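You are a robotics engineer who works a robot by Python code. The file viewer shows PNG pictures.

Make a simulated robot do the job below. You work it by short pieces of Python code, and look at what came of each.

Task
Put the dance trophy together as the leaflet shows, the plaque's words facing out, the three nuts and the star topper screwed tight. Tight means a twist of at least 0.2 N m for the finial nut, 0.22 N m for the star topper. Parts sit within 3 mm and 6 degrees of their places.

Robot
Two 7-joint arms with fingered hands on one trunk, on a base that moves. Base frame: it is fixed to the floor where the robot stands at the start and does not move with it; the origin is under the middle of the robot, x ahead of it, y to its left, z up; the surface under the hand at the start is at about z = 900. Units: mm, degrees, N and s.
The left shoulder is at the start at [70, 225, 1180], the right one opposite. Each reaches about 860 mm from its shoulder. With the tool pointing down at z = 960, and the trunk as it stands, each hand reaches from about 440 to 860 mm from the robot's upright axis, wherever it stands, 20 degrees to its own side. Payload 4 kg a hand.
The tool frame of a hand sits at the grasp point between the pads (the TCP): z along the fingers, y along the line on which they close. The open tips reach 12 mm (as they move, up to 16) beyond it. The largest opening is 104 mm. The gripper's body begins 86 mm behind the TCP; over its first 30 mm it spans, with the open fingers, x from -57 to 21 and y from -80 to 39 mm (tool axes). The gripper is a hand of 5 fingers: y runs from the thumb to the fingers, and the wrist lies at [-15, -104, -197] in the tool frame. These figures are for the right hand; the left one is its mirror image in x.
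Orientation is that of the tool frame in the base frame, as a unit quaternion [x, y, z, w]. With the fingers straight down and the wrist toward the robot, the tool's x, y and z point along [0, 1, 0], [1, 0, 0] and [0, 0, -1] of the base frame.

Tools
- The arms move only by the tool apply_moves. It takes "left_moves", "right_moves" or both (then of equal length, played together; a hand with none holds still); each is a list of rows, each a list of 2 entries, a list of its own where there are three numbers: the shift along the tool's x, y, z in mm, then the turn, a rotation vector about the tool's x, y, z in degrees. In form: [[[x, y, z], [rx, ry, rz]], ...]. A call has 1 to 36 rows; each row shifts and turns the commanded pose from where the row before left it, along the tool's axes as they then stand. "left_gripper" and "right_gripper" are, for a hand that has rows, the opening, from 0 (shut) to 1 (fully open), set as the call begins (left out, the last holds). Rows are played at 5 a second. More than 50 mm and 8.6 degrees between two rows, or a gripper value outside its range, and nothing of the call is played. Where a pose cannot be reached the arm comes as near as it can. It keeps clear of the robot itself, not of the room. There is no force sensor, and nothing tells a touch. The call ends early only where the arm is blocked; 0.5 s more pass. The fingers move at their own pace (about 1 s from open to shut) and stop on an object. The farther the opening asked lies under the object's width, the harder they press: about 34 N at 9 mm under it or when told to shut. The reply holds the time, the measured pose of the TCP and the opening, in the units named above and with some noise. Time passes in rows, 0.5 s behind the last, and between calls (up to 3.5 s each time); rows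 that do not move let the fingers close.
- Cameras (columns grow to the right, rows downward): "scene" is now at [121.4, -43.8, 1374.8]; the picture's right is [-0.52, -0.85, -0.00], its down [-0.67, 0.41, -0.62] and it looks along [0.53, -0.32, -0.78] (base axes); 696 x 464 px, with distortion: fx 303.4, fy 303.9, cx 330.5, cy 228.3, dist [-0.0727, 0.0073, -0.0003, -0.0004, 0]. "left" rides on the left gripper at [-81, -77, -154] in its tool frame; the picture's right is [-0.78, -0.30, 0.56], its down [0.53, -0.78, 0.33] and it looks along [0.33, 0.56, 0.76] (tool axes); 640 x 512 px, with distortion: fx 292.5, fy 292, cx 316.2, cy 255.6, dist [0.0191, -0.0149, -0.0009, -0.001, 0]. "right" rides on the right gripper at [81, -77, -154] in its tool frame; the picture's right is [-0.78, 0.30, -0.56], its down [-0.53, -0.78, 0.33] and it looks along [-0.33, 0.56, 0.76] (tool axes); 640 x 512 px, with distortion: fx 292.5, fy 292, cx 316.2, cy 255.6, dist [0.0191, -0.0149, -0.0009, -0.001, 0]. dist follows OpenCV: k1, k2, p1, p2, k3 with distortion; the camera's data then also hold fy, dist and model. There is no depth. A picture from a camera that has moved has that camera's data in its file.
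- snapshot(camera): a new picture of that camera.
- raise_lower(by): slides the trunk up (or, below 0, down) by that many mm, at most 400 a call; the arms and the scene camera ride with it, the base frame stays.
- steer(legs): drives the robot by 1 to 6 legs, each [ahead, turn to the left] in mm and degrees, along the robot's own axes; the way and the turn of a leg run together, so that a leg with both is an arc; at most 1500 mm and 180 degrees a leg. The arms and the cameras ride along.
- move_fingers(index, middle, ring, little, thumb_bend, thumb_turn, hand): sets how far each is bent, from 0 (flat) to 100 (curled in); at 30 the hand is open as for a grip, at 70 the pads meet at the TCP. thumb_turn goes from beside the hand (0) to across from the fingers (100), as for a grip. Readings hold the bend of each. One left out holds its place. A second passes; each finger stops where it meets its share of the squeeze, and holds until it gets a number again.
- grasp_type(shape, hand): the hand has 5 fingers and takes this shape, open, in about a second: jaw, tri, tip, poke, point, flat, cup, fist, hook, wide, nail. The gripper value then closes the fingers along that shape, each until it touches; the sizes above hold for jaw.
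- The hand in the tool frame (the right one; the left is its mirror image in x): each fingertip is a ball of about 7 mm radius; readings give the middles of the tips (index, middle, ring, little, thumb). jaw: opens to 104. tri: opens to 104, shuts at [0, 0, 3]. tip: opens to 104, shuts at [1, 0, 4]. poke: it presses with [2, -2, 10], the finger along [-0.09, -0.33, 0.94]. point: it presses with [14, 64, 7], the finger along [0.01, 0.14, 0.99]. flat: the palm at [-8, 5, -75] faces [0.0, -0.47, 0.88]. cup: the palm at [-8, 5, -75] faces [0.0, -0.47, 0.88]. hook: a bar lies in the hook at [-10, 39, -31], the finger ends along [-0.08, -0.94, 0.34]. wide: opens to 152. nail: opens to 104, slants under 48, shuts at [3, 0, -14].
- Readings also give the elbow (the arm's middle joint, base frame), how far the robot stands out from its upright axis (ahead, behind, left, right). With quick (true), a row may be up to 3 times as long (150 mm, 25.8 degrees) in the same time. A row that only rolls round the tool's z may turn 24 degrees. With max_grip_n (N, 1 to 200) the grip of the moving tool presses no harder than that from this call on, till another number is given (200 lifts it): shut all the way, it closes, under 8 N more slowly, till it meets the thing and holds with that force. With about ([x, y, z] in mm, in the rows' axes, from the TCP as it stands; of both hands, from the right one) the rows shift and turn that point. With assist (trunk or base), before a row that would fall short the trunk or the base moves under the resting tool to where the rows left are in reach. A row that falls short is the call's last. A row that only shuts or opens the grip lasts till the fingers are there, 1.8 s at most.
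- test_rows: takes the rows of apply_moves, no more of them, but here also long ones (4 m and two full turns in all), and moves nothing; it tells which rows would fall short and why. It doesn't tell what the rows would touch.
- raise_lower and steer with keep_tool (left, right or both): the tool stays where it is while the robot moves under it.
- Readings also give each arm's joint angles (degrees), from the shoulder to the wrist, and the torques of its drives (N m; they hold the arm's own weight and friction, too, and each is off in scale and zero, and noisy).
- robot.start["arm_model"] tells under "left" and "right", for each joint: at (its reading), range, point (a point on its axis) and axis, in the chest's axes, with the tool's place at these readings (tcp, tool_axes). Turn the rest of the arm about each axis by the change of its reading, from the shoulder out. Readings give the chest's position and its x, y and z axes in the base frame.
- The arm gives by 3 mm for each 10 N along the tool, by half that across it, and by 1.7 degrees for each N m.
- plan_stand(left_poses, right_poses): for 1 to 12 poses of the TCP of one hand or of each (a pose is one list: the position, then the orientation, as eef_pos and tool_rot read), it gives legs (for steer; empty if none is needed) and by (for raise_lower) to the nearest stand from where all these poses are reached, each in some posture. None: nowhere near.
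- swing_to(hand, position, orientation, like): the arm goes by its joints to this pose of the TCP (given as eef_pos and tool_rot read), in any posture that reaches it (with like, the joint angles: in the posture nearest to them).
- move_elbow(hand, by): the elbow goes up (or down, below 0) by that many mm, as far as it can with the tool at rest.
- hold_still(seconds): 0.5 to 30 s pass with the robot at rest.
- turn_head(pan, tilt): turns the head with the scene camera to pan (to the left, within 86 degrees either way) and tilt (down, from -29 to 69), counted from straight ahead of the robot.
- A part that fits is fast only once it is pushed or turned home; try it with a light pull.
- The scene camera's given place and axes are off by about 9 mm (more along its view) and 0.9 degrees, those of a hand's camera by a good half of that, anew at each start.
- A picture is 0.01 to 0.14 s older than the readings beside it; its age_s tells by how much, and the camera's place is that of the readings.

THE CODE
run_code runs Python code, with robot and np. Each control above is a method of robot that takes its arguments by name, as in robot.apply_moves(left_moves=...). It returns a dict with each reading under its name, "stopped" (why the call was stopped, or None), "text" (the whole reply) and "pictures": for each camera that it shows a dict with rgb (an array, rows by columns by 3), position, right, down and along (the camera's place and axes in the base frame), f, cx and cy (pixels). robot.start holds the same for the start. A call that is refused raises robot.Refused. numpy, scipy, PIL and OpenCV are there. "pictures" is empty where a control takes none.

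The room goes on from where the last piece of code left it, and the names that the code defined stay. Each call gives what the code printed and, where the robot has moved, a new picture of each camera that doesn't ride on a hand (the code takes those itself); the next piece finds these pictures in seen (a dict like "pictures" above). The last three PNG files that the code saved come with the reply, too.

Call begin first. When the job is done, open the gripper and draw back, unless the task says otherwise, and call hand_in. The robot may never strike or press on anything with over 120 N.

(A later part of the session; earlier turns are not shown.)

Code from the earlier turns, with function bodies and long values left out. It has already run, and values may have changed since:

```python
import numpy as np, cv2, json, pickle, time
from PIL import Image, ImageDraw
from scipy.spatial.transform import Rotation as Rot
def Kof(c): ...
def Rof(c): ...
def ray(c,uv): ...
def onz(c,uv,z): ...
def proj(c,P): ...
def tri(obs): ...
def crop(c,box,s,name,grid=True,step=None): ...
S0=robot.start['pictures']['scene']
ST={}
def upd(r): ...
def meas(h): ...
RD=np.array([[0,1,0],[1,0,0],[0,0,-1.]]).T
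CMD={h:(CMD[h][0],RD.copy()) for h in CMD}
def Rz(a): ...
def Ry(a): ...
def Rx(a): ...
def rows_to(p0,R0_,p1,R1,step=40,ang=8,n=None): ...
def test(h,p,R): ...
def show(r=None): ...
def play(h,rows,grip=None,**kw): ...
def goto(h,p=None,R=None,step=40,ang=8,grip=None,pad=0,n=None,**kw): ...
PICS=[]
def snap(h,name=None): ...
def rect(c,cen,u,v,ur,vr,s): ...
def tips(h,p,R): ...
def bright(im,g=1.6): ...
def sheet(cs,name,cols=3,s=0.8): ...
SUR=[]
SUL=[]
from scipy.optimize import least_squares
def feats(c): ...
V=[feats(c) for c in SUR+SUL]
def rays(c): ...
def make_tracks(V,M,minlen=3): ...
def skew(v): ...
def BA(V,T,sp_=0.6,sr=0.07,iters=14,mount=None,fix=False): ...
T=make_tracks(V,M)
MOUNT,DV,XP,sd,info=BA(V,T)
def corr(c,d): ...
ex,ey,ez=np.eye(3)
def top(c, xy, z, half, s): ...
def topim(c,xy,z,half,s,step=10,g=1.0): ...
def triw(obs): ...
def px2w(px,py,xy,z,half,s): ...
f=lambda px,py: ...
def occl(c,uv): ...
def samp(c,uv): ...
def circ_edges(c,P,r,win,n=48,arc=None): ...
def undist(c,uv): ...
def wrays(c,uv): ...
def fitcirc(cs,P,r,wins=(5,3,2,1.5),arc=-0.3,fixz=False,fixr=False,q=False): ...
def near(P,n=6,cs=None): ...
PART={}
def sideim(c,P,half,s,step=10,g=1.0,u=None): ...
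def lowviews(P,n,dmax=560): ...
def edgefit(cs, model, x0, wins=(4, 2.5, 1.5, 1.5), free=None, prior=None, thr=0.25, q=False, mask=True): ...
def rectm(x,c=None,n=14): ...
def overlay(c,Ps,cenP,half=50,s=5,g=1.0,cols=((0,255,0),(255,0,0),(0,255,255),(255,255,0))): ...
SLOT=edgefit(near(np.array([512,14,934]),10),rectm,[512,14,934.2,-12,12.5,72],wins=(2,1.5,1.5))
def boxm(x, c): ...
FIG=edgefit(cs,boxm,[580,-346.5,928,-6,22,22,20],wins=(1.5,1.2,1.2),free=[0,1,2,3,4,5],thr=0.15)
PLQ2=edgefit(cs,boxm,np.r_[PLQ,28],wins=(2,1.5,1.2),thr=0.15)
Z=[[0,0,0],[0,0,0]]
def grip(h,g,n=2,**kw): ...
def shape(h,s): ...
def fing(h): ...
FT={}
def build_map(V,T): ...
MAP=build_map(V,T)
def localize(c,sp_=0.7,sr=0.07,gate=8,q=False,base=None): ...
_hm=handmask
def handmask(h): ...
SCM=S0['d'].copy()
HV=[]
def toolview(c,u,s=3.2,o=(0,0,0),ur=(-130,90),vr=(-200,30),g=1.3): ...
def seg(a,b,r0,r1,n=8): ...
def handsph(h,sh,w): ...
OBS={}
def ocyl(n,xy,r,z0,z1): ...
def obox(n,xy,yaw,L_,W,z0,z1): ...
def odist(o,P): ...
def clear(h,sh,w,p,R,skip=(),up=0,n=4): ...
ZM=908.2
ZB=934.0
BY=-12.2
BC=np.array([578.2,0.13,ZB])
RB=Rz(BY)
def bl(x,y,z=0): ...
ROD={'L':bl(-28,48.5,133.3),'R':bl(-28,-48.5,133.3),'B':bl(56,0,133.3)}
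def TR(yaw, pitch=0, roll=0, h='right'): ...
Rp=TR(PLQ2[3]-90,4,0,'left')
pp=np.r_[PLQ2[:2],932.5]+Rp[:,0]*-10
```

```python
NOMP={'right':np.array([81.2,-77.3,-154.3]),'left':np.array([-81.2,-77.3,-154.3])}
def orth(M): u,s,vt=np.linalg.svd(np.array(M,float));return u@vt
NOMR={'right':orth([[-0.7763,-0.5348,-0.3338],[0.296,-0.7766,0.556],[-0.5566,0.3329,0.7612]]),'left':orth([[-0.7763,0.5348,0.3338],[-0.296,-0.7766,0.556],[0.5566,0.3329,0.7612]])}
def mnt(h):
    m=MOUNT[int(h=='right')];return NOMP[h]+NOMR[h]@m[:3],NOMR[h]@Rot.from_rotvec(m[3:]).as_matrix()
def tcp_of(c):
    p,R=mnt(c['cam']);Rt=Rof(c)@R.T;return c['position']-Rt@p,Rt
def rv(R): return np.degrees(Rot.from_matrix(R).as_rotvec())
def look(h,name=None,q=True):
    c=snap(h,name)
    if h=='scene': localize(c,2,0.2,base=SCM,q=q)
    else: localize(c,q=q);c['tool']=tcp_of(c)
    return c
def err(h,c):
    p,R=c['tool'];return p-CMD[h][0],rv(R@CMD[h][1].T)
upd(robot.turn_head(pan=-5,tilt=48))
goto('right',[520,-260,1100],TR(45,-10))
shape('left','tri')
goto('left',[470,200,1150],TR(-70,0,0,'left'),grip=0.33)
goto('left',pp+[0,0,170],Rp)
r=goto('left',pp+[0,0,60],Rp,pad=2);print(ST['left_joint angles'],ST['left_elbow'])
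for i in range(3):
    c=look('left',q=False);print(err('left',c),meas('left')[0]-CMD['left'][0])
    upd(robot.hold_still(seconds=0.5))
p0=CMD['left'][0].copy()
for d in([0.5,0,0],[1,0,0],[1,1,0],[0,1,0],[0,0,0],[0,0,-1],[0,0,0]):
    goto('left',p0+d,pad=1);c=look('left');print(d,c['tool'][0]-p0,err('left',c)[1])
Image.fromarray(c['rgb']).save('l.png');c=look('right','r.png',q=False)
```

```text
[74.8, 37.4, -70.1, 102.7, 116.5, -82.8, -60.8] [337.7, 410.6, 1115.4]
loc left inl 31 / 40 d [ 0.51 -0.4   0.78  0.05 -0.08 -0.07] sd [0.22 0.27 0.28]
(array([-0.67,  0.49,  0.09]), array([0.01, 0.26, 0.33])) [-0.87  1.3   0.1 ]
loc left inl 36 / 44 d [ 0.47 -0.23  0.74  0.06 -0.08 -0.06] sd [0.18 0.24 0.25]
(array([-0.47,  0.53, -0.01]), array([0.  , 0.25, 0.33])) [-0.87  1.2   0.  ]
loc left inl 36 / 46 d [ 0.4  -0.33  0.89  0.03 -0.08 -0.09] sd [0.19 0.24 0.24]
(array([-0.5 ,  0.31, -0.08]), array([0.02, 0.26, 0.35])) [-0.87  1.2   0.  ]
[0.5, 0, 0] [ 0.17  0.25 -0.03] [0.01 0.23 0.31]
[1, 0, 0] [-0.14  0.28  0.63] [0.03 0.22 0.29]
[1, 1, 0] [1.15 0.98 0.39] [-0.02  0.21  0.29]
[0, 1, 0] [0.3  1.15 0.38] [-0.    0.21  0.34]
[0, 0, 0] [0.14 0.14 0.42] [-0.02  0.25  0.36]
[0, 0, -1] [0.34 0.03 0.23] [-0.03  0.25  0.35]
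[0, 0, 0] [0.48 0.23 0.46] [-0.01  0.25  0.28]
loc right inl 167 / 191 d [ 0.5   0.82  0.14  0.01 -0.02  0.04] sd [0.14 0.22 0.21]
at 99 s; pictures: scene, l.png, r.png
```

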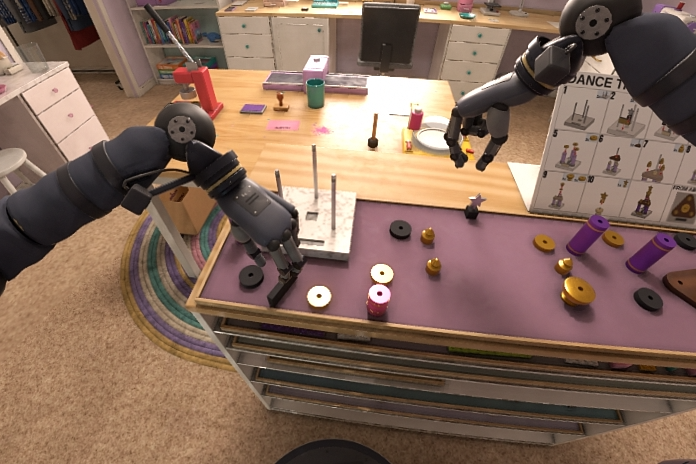

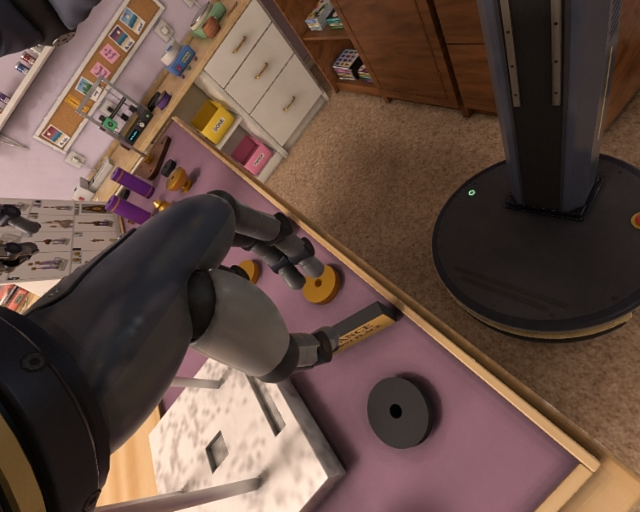

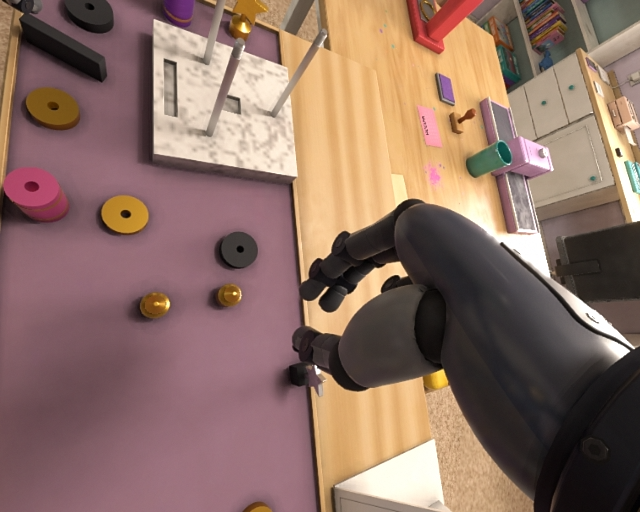

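```python
def settle(h,p,R=None,it=2,tol=0.35,rtol=0.15,q=False):
    # bring the camera-measured TCP to p,R by shifting the command
    for i in range(it+1):
        c=look(h);pm,Rm=c['tool'];e=np.array(p)-pm;dR=np.eye(3) if R is None else R@Rm.T
        if not q:print('  settle',e,rv(dR))
        if (np.abs(e).max()<tol and np.linalg.norm(rv(dR))<rtol) or i==it or np.linalg.norm(e)>6:break
        goto(h,CMD[h][0]+e*0.9,dR@CMD[h][1],pad=1)
    return c
def rel(h,d,dR=None,**kw): return goto(h,CMD[h][0]+np.array(d,float),None if dR is None else dR@CMD[h][1],**kw)
goto('left',pp+[0,0,22],step=15,pad=1)
settle('left',pp+[0,0,22],Rp,it=1)
rel('left',[0,0,-22],step=8,pad=1)
c=look('left','a0.png');print(c['tool'][0]-pp)
grip('left',0.18,2);grip('left',0,5,max_grip_n=12);fing('left')
c=look('left','a1.png');print(c['tool'][0]-pp)
```

```text
settle [-1.17  0.14  0.06] [-0.03 -0.22 -0.23]
  settle [-0.58 -0.22  0.75] [0.04 0.37 0.3 ]
[-0.01 -0.04  1.61]
tri w 6.9 [67.0, 67.0, 100.0, 100.0, 67.0, 100.0] [[-8.1, 10.5, 3.9], [7.9, 11.0, 3.2], [25.1, -5.5, -64.4], [36.6, -6.3, -68.5], [-0.4, -11.1, 2.5]]
[-0.02 -0.28  0.11]
at 105 s; pictures: scene, a0.png, a1.png
```

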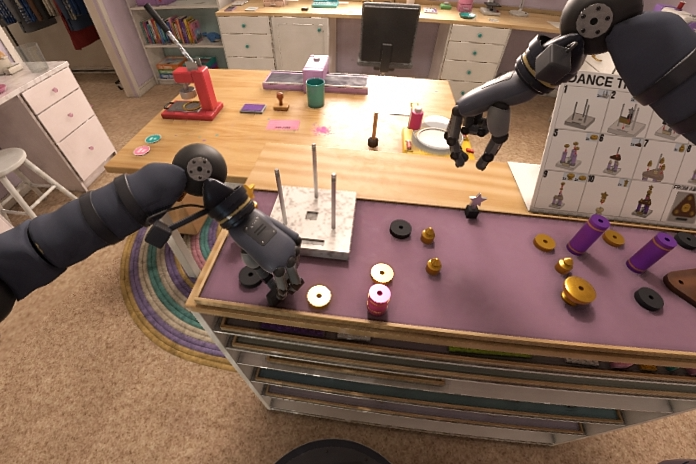

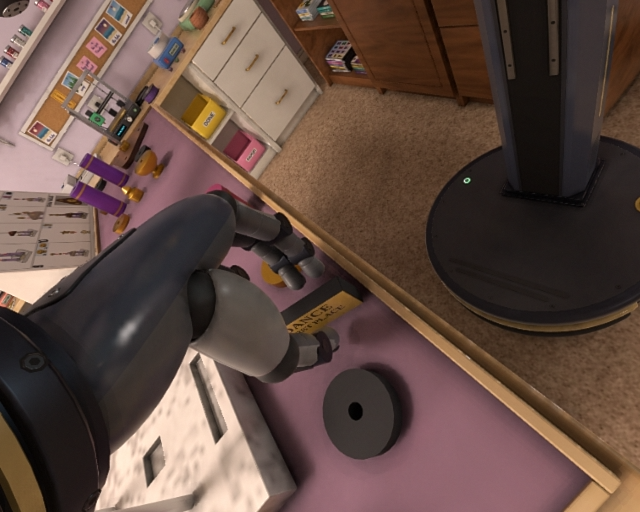

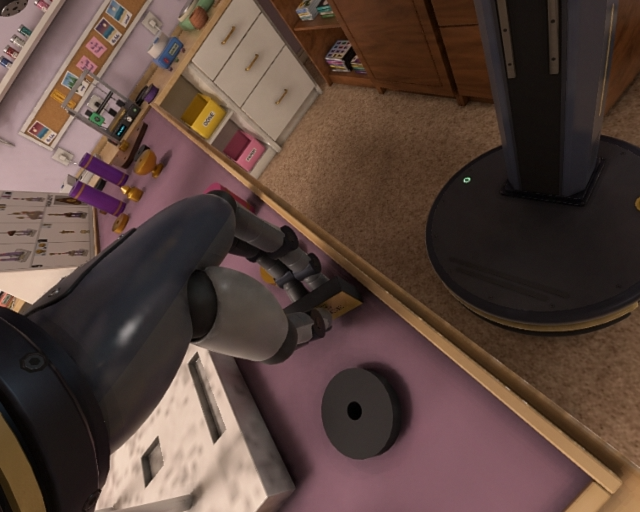

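```python
cg=c;TG=c['tool']
def inv(T): return -T[1].T@T[0],T[1].T
def mul(A,B): return A[0]+A[1]@B[0],A[1]@B[1]
OBJ=mul(inv(TG),(np.r_[PLQ2[:2],922.2],Rz(PLQ2[3])))   # plaque in tool frame (centre, axes L,W,H)
rel('left',[0,0,16],step=8);rel('left',[0,0,130],step=30);fing('left')
TGT=(np.r_[bl(-68,0)[:2],ZB+14],Rz(BY+90));print(TGT[0],SLOT)
Tt=mul(TGT,inv(OBJ));print(Tt)
for a in np.linspace(0,1,6):
    R_=Rz(112.9*a)@CMD['left'][1];print(clear('left','tri',10,CMD['left'][0]+[0,0,20],R_,skip=('plq',),n=1))
```

```text
tri w 6.8 [67.0, 67.0, 100.0, 100.0, 67.0, 100.0] [[-8.1, 10.5, 3.9], [7.9, 11.0, 3.2], [25.4, -4.6, -65.1], [36.5, -6.4, -69.8], [-0.4, -11.1, 2.5]]
[511.74  14.5  948.  ] [511.72  14.56 933.75 -12.17  13.32  71.74]
(array([509.89,   4.82, 958.41]), array([[ 0.21,  0.97,  0.07],
       [ 0.98, -0.21, -0.01],
       [ 0.  ,  0.07, -1.  ]]))
[(129.8, 'rodL', 'thumb', 0)]
[(124.7, 'rodL', 'little', 0)]
[(118.1, 'rodL', 'little', 0)]
[(119.0, 'rodL', 'little', 0)]
[(115.4, 'rodL', 'mid', 0)]
[(114.3, 'rodL', 'mid', 0)]
at 107 s; pictures: scene
```

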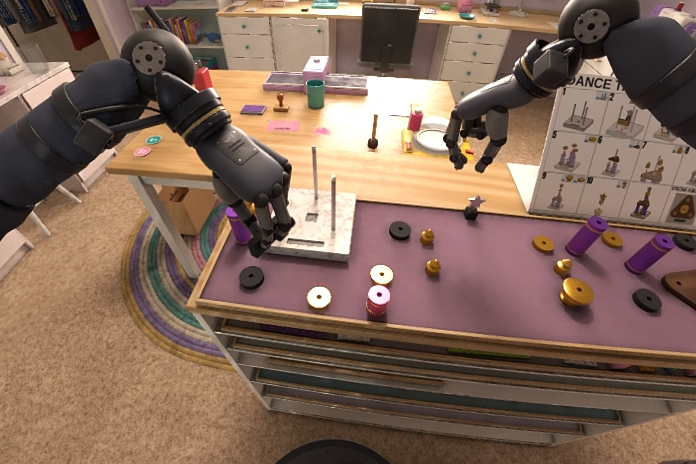

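```python
def hocc(c,P,hands,margin=1.5):
    # True where the line of sight to P passes a hand (sphere model)
    o=np.zeros(len(P),bool);D=P-c['position'];Ln=np.linalg.norm(D,axis=1);D=D/Ln[:,None]
    for h,(p,R),sh,w in hands:
        S=np.vstack([v for k,v in handsph(h,sh,w).items() if not(c.get('cam')==h and k=='cam')]);Cc=S[:,:3]@R.T+p-c['position']
        t=D@Cc.T;d2=(Cc**2).sum(1)[None]-t*t;rr=(S[:,3]+margin)[None]
        o|=((d2<rr**2)&(t>0)&(t-np.sqrt(np.maximum(rr**2-d2,0))<Ln[:,None])).any(1)
    return o
def hands_now(cl=None,cr=None):
    return [(h,(c['tool'] if c is not None else meas(h)),ST[h+'_shape'],ST[h+'_gripper_width']+1) for h,c in(('left',cl),('right',cr))]
def pose6(T,x): return T[0]+x[:3],Rot.from_rotvec(np.radians(x[3:6])).as_matrix()@T[1]
def box_edges(T,dims,c,n=12):
    p,R=T;h=np.array(dims)/2;cam=R.T@(c['position']-p);P=[];Tn=[];vis=[]
    for ax in range(3):
        a,b=[k for k in range(3) if k!=ax];t=np.linspace(-1+2/h[ax],1-2/h[ax],max(4,int(dims[ax]/2.5)))
        for sa in(-1,1):
            for sb in(-1,1):
                v=(sa*cam[a]>h[a]) or (sb*cam[b]>h[b]);q=np.zeros((len(t),3));q[:,ax]=t*h[ax];q[:,a]=sa*h[a];q[:,b]=sb*h[b]
                P.append(q);Tn+=[np.eye(3)[ax]]*len(t);vis+=[v]*len(t)
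    return np.vstack(P)@R.T+p,np.array(Tn)@R.T,np.array(vis)
def fitobj(cs,T0,edges,hands,wins=(3,2,1.5,1.2),prior=(2,2,2,3,3,3),free=None,thr=0.15,extra=None):
    cache={}
    def model(x,c):
        P,Tn,vis=edges(pose6(T0,x),c)
        if id(c) not in cache:
            cache[id(c)]=~hocc(c,P,hands)
            if extra is not None: cache[id(c)]&=extra(c,P)
        return P,Tn,vis&cache[id(c)]
    x=edgefit(cs,model,np.zeros(6),wins=wins,prior=prior,free=free,thr=thr,mask=False)
    J=edgefit.s.jac;print('sd',np.sqrt(np.diag(np.linalg.pinv(J.T@J)))*0.4)
    fitobj.pts=[model(x,c)[0][model(x,c)[2]] for c in cs]
    return pose6(T0,x),x
goto('left',[440,30,1080],Tt[1])
goto('left',Tt[0]+[-30,6,50]);goto('left',Tt[0]+[0,0,14],step=12,pad=1)
print(clear('right','tri',16,np.array([540,-200,1010]),TR(50,0)))
goto('right',[540,-200,1010],TR(50,0),pad=1)
cl=look('left','l.png',q=False);cr=look('right','r.png',q=False);print(cl['tool'][0]-Tt[0],rv(cl['tool'][1]@Tt[1].T))
PD=(69.8,11.6,28)
To,x=fitobj([cl,cr],mul(cl['tool'],OBJ),lambda T,c:box_edges(T,PD,c),hands_now(cl,cr));print(x,To[0]-TGT[0],rv(To[1]@TGT[1].T))
sheet([overlay(c,[P,rectm(SLOT)[0]],To[0],70,5,1.5) for c,P in zip([cl,cr],fitobj.pts)],'a0.png',2,1)
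```

```text
[(57.6, 'nut1', 'thumb', 0), (78.7, 'blk2', 'mid', 0), (89.8, 'nut2', 'thumb', 0), (90.8, 'mat', 'mid', 0)]
loc left inl 42 / 60 d [ 0.3  -0.54 -0.6  -0.02 -0.02 -0.03] sd [0.18 0.16 0.26]
loc right inl 119 / 138 d [-0.85 -0.42  0.79 -0.03 -0.1   0.07] sd [0.14 0.19 0.21]
[ 1.64  1.05 14.34] [ 0.13 -0.11  0.02]
  views 2 n 168 med px 0.17 sd [0.08 0.08 0.27 0.38 0.29 0.14]
[-0.    0.81 -0.49 -0.23 -0.08 -1.41] [ 1.66  1.88 13.88] [-0.11 -0.19 -1.39]
at 114 s; pictures: scene, l.png, r.png, a0.png
```

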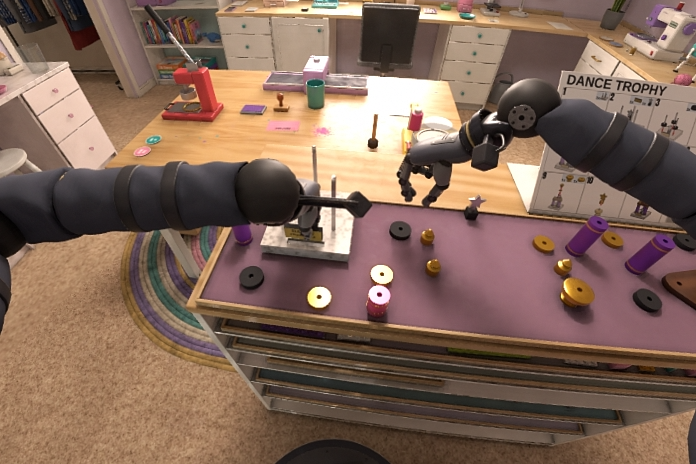

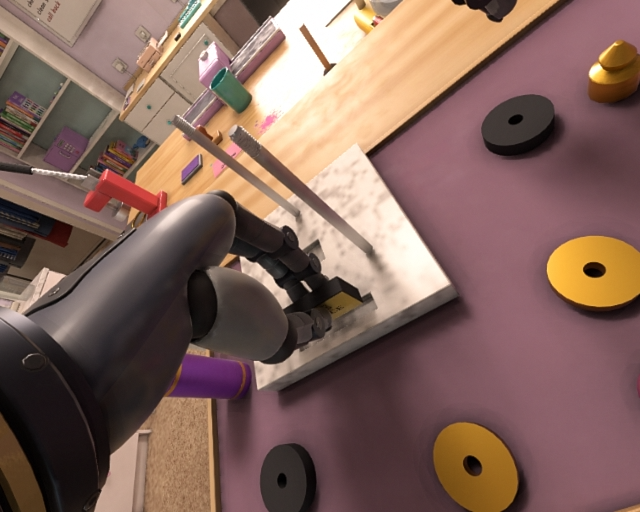

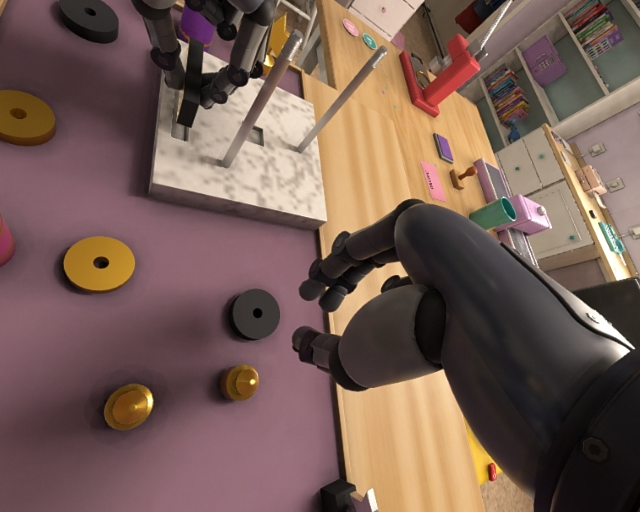

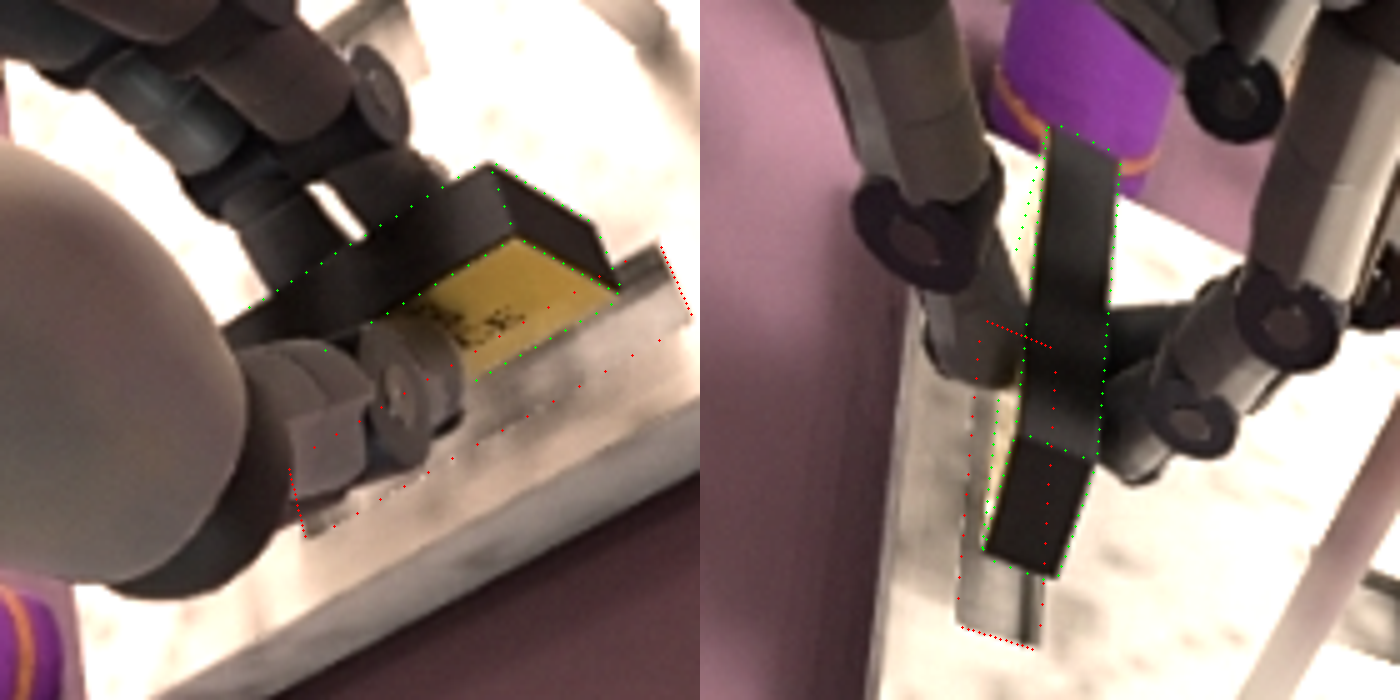

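```python
def both():
    return look('left'),look('right')
def measobj(h,edges,obs=True,wins=(3,2,1.5,1.2),upd_obj=True,name='a0.png',more=(),g=1.5,half=70,**kw):
    global OBJ,cl,cr
    cl,cr=both();ch=cl if h=='left' else cr;cs=[ch]+([cr if h=='left' else cl] if obs else [])
    To,x=fitobj(cs,mul(ch['tool'],OBJ),edges,hands_now(cl,cr),wins=wins,**kw)
    print('  in-hand change',x)
    if upd_obj: OBJ=mul(inv(ch['tool']),To)
    if name: sheet([overlay(c,[P]+list(more),To[0],half,350/half,g) for c,P in zip(cs,fitobj.pts)],name,2,1)
    return To
def correct(h,To,Tg,gain=1.0,rot=True,step=6,**kw):
    dR=Tg[1]@To[1].T if rot else np.eye(3)
    p,R=CMD[h];pn=To[0]+gain*(Tg[0]-To[0])+dR@(p-To[0])
    return goto(h,pn,dR@R,step=step,pad=1,**kw)
def up(T,z): return T[0]+np.array([0,0,z]),T[1]
def rep(To,Tg): print('obj err',To[0]-Tg[0],'rot',rv(To[1]@Tg[1].T))
pe=lambda T,c:box_edges(T,PD,c)
OBJ=mul(inv(cl['tool']),To)
correct('left',To,up(TGT,4))
To=measobj('left',pe);rep(To,TGT)
correct('left',To,up(TGT,1.5))
To=measobj('left',pe,more=[rectm(SLOT)[0]]);rep(To,TGT)
```

```text
views 2 n 163 med px 0.11 sd [0.07 0.09 0.17 0.26 0.22 0.12]
  in-hand change [ 0.4   0.05 -0.17  0.32 -0.06 -0.31]
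obj err [-0.18 -0.48  4.85] rot [ 0.14 -0.28 -0.4 ]
  views 2 n 159 med px 0.12 sd [0.08 0.09 0.21 0.29 0.28 0.12]
  in-hand change [-0.57 -0.22  0.29 -0.61  0.11  0.15]
obj err [-0.86 -0.02  0.82] rot [-0.39  0.4   0.02]
at 115 s; pictures: scene, a0.png
```

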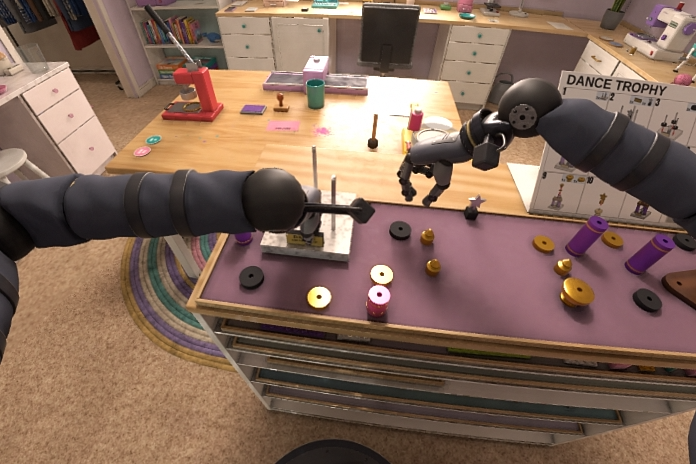

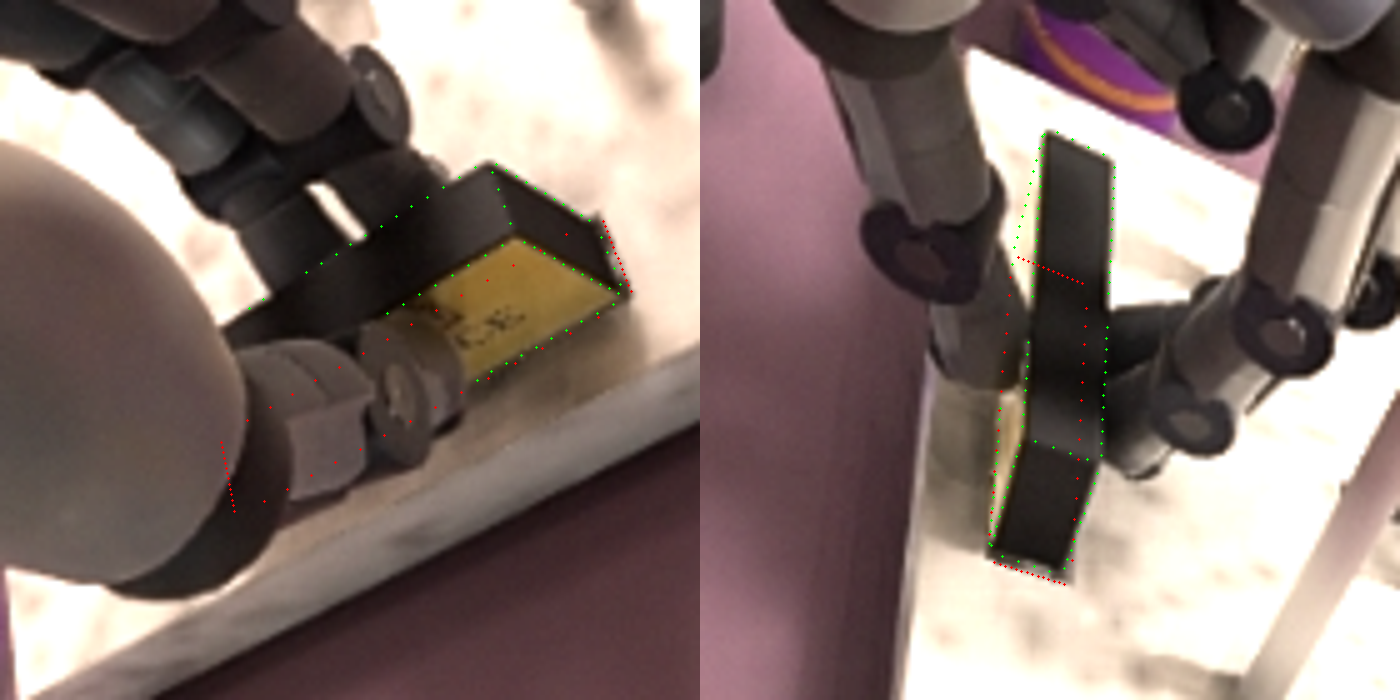

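```python
above=lambda z:(lambda c,P:P[:,2]>z)
rel('left',[0.6,0,0],pad=1)
for i in range(3):
    rel('left',[0,0,-2.5],step=1.3,pad=1)
    To=measobj('left',pe,more=[rectm(SLOT)[0]],extra=above(ZB+1));rep(To,TGT);print(err('left',cl))
```

```text
views 2 n 137 med px 0.11 sd [0.1  0.1  0.18 0.25 0.36 0.12]
  in-hand change [-0.4  -0.11  0.28  0.    0.43  0.1 ]
obj err [ 0.01  0.43 -1.06] rot [-0.39  0.85  0.11]
(array([1.39, 1.34, 0.72]), array([ 0.16, -0.01, -0.21]))
  views 2 n 132 med px 0.1 sd [0.1  0.1  0.19 0.3  0.4  0.12]
  in-hand change [ 0.48  0.15 -0.66 -0.26 -0.32 -0.17]
obj err [-0.16  0.11 -3.72] rot [-0.59  0.5  -0.07]
(array([0.73, 0.85, 1.2 ]), array([ 0.23, -0.05, -0.22]))
  views 2 n 128 med px 0.11 sd [0.13 0.11 0.19 0.29 0.49 0.14]
  in-hand change [ 0.44  0.23 -0.1   0.45 -0.36 -0.06]
obj err [ 0.29  0.15 -6.35] rot [-0.23  0.11 -0.1 ]
(array([0.74, 0.68, 1.19]), array([ 0.13, -0.08, -0.19]))
at 118 s; pictures: scene, a0.png
```

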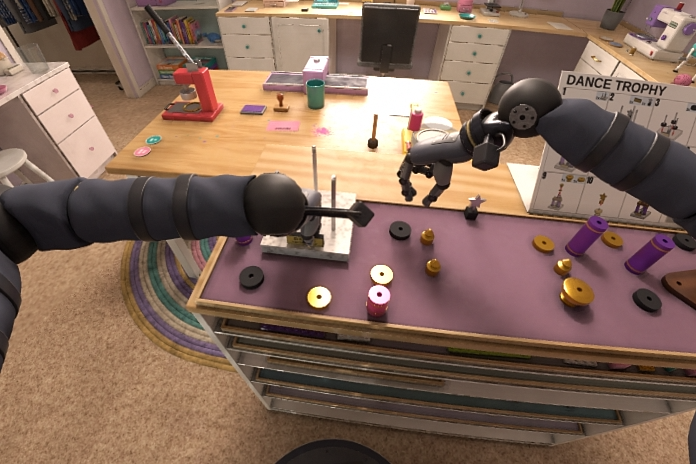

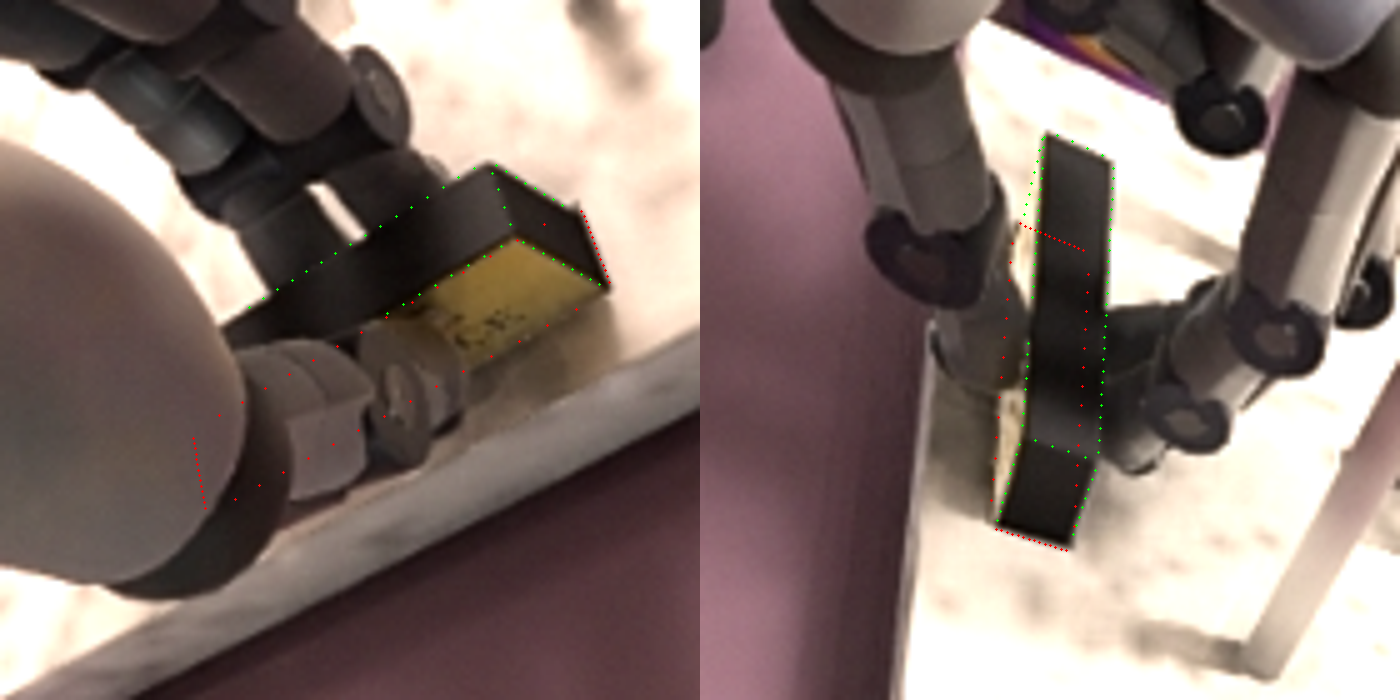

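```python
for i in range(3):
    rel('left',[0,0,-1.5],step=1.3,pad=1)
    To=measobj('left',pe,more=[rectm(SLOT)[0]],extra=above(ZB+1));rep(To,TGT);print(err('left',cl),ST['left_joint torques'])
```

```text
views 2 n 124 med px 0.1 sd [0.13 0.11 0.18 0.29 0.5  0.14]
  in-hand change [-0.61 -0.21  0.96  0.    0.31 -0.01]
obj err [ 0.26 -0.12 -6.17] rot [-0.26  0.38 -0.13]
(array([1.31, 0.63, 1.91]), array([ 0.1 , -0.11, -0.21])) [18.91, 0.51, 5.5, 0.45, -0.45, 0.02, -0.08]
  views 2 n 129 med px 0.12 sd [0.14 0.11 0.17 0.3  0.5  0.14]
  in-hand change [-0.35 -0.08  0.4   0.04 -0.01  0.07]
obj err [ 0.2  -0.25 -6.07] rot [-0.14  0.3  -0.07]
(array([1.59, 0.57, 3.09]), array([ 0.19, -0.18, -0.22])) [18.12, 0.56, 6.12, 0.69, -0.42, -0.04, 0.0]
  views 2 n 126 med px 0.1 sd [0.13 0.11 0.18 0.3  0.48 0.14]
  in-hand change [ 0.36  0.17 -0.23  0.12 -0.04  0.07]
obj err [ 0.32 -0.01 -6.44] rot [-0.14  0.15 -0.05]
(array([1.32, 0.66, 4.47]), array([ 0.07, -0.29, -0.27])) [17.63, 1.9, 3.98, 0.86, 0.0, -0.16, -0.17]
at 120 s; pictures: scene, a0.png
```

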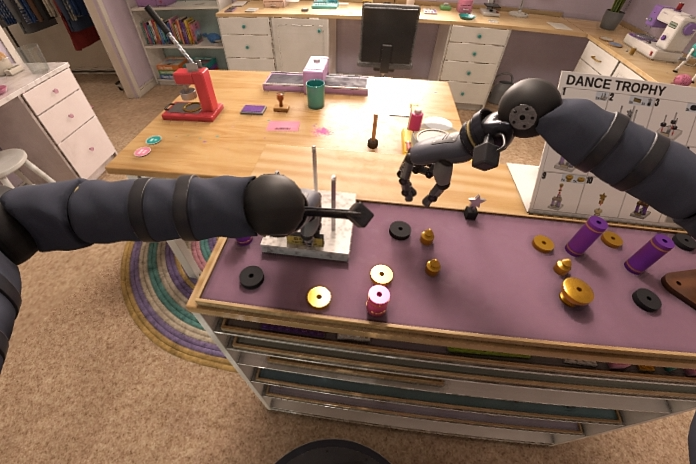

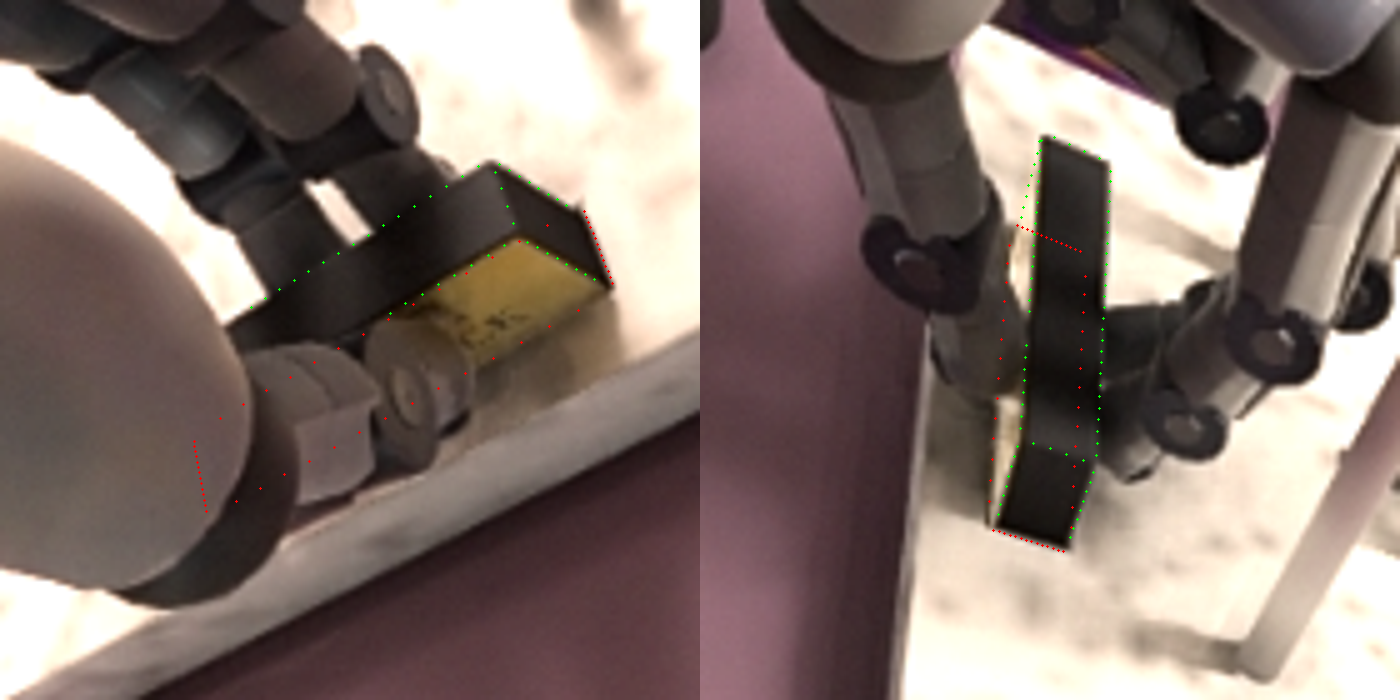

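```python
ims=[sideim(c,bl(-68+6.65,0,0),20,9,step=2,u=-RB[:,1]) for c in (SUR[12],SUR[13])]+[sideim(c,bl(11.8,0,0),20,9,step=2,u=-RB[:,1]) for c in (SUR[12],SUR[13])]
sheet(ims,'a1.png',4,1)
rel('left',[0,0,3],pad=1)
grip('left',0.24,4);fing('left')
rel('left',[0,0,30],step=10);rel('left',RB@[-25,0,120],step=30,pad=1)
cl,cr=both()
TPL,x=fitobj([cl,cr],To,pe,hands_now(cl,cr),extra=above(ZB+1));rep(TPL,TGT)
sheet([cl,cr],'a0.png',2,1)
obox('plq',TPL[0],BY+90,70,12,ZB,956)
```

```text
tri w 24.6 [60.0, 61.0, 95.0, 96.0, 60.0, 100.0] [[-9.8, 18.2, 3.7], [9.0, 18.9, 4.3], [24.7, -6.8, -56.0], [36.4, -8.9, -62.3], [-0.3, -21.2, 3.2]]
  views 2 n 171 med px 0.11 sd [0.14 0.16 0.2  0.29 0.53 0.13]
obj err [ 0.22  0.   -6.32] rot [-0.48 -0.14 -0.09]
at 125 s; pictures: scene, a1.png, a0.png
```

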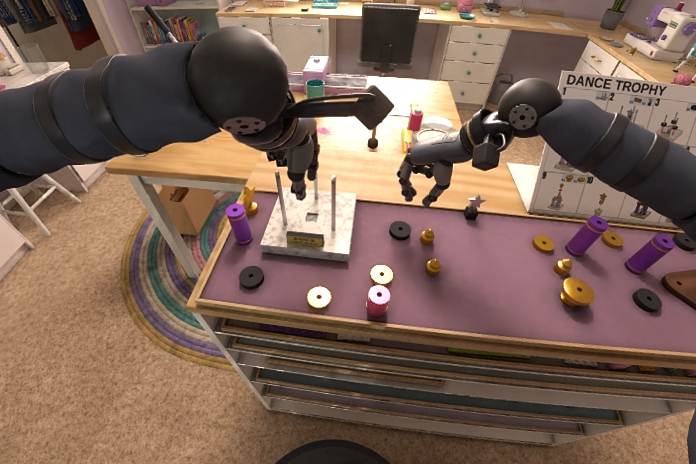

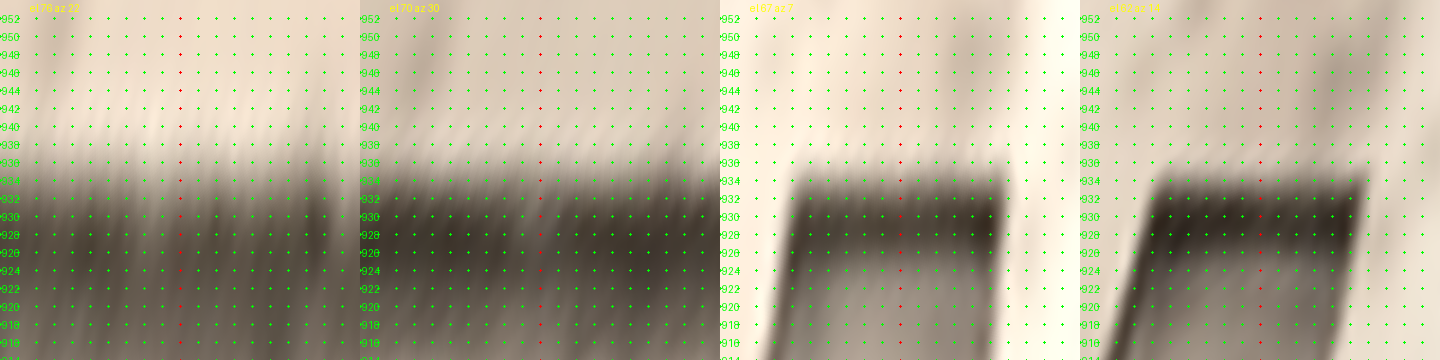

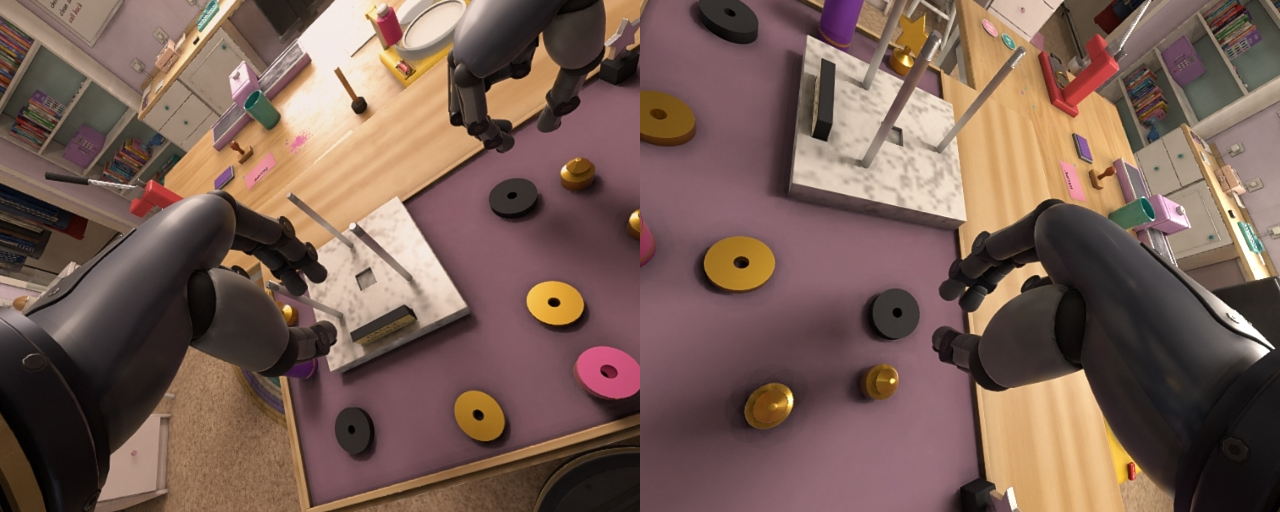

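```python
ims=[sideim(c,bl(0,-85,-12),20,9,step=2,u=RB[:,0]) for c in (cr,SUR[14])]
c=[c for c in PICS if c['cam']=='left'][-3]
ims+=[sideim(c,bl(-85,-50,-12),20,9,step=2,u=-RB[:,1])]
ims+=[sideim(SUR[14],np.r_[PLQ2[:2],922]-Rz(PLQ2[3])[:,1]*5.7,20,9,step=2,u=Rz(PLQ2[3])[:,0],g=2)]
ims+=[sideim(c,bl(-68,35.85,0),20,9,step=2,u=RB[:,0]) for c in (SUR[14],SUR[8])]
ims+=[sideim(c,bl(-68,-35.85,0),20,9,step=2,u=RB[:,0]) for c in (SUL[8],SUL[2])]
sheet(ims,'a1.png',4,1)
```

```text
at 125 s; pictures: a1.png
```

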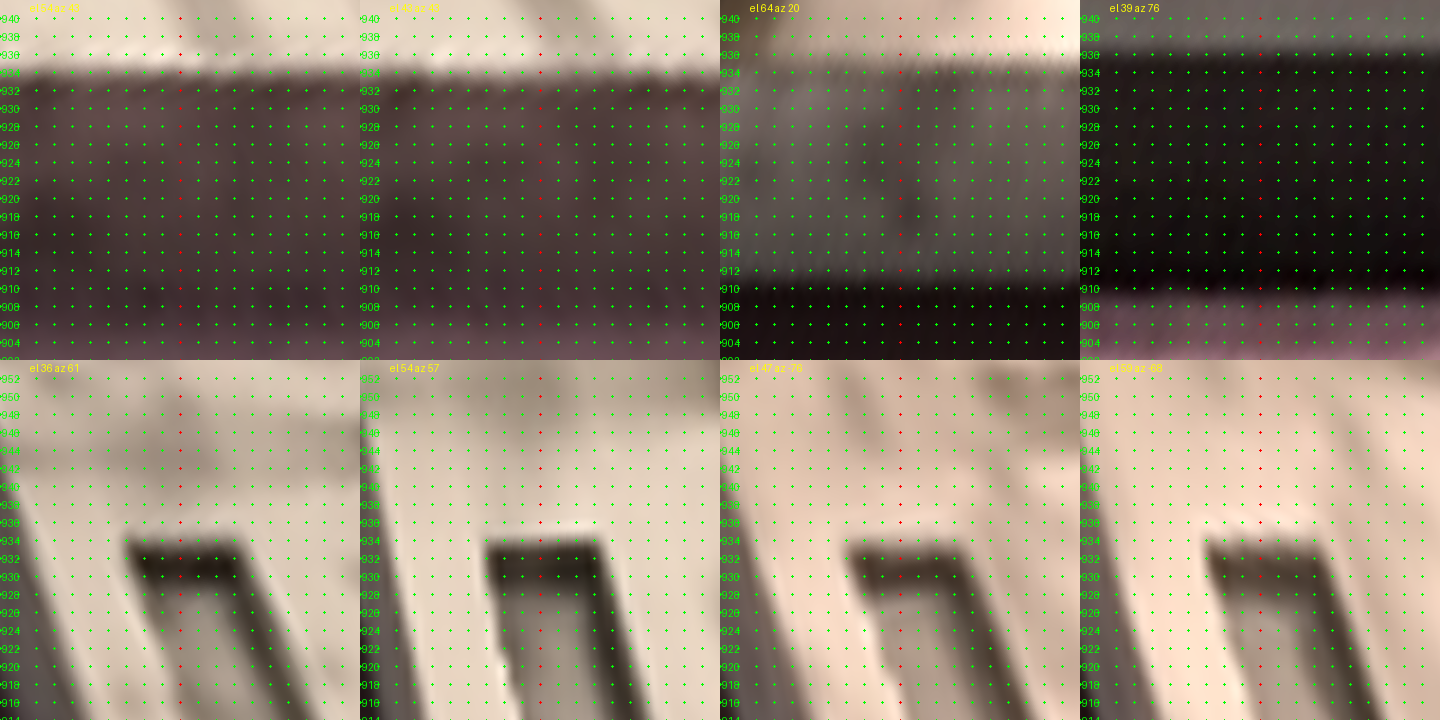

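```python
goto('left',[500,130,1130],TR(-25,0,0,'left'));goto('left',[560,215,1075],TR(-65,0,0,'left'))
Rf=TR(FIG[3],0,-7)
goto('right',[560,-290,1060],TR(20,0),grip=0.3)
cF=[]
goto('right',[600,-390,1010],TR(-8,15,0),pad=1);cF.append(look('right',q=False))
goto('right',[590,-380,1010],TR(35,10,0),pad=1);cF.append(look('right',q=False))
goto('right',np.r_[FIG[:2],1000],Rf,pad=1);cF.append(look('right',q=False))
def star_edges(T,c,Ro=19,Ri=9.5,th=6.5,zc=45):
    p,R=T;cam=R.T@(c['position']-p);P=[];Tn=[];vis=[]
    a=np.radians(90+36*np.arange(11));rr=np.where(np.arange(11)%2,Ri,Ro);Vx=np.c_[rr*np.cos(a),zc+rr*np.sin(a)]
    for i in range(10):
        d=Vx[i+1]-Vx[i];n=np.array([d[1],-d[0]]);sv=(cam[1:]-Vx[i])@n>0
        for sx in(-1,1):
            for t in np.linspace(.15,.85,5):
                P.append([sx*th/2,*(Vx[i]+t*d)]);Tn.append([0,*(d/np.linalg.norm(d))]);vis.append((sx*cam[0]>th/2 or (sv and i in(0,1,8,9))) and i not in(4,5))
    return np.array(P)@R.T+p,np.array(Tn)@R.T,np.array(vis)
def figm(x,c):
    T=(np.r_[x[:2],ZM],Rz(x[2]))
    a=box_edges((T[0]+[0,0,x[4]/2],T[1]),(22,22,21),c) if False else boxm([x[0],x[1],ZM+x[4],x[2],x[3],x[3],x[4]],c)
    b=star_edges(T,c,*x[5:9])
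    P,Tn,vis=[np.concatenate([u,v]) for u,v in zip(a,b)]
    if 'tool' in c: vis=vis&~hocc(c,P,[('right',c['tool'],'tri',32)])
    return P,Tn,vis
cs=cF+near(np.array([581,-344,928]),4)
x0=np.r_[FIG[:2],FIG[3],22,21,19,9.5,6.5,45]
FG=edgefit(cs,figm,x0,wins=(2.5,2,1.5,1.2),thr=0.15,mask=False);print(FG)
sheet([overlay(c,[figm(FG,c)[0][figm(FG,c)[2]]],np.r_[FG[:2],940],45,5,1.3) for c in cs[:6]],'a0.png',3,1)
```

```text
loc right inl 47 / 67 d [ 0.23 -0.2   0.86  0.09 -0.09  0.09] sd [0.24 0.16 0.17]
loc right inl 33 / 50 d [ 0.37  0.48  0.41  0.01 -0.08 -0.04] sd [0.22 0.25 0.24]
loc right inl 20 / 25 d [-0.08  0.52  1.54  0.08  0.01  0.  ] sd [0.35 0.22 0.27]
  views 7 n 763 med px 0.22 [ 578.07 -346.05   -8.67   21.39   22.32   19.41    9.47    5.76   46.03]
at 135 s; pictures: scene, a0.png
```

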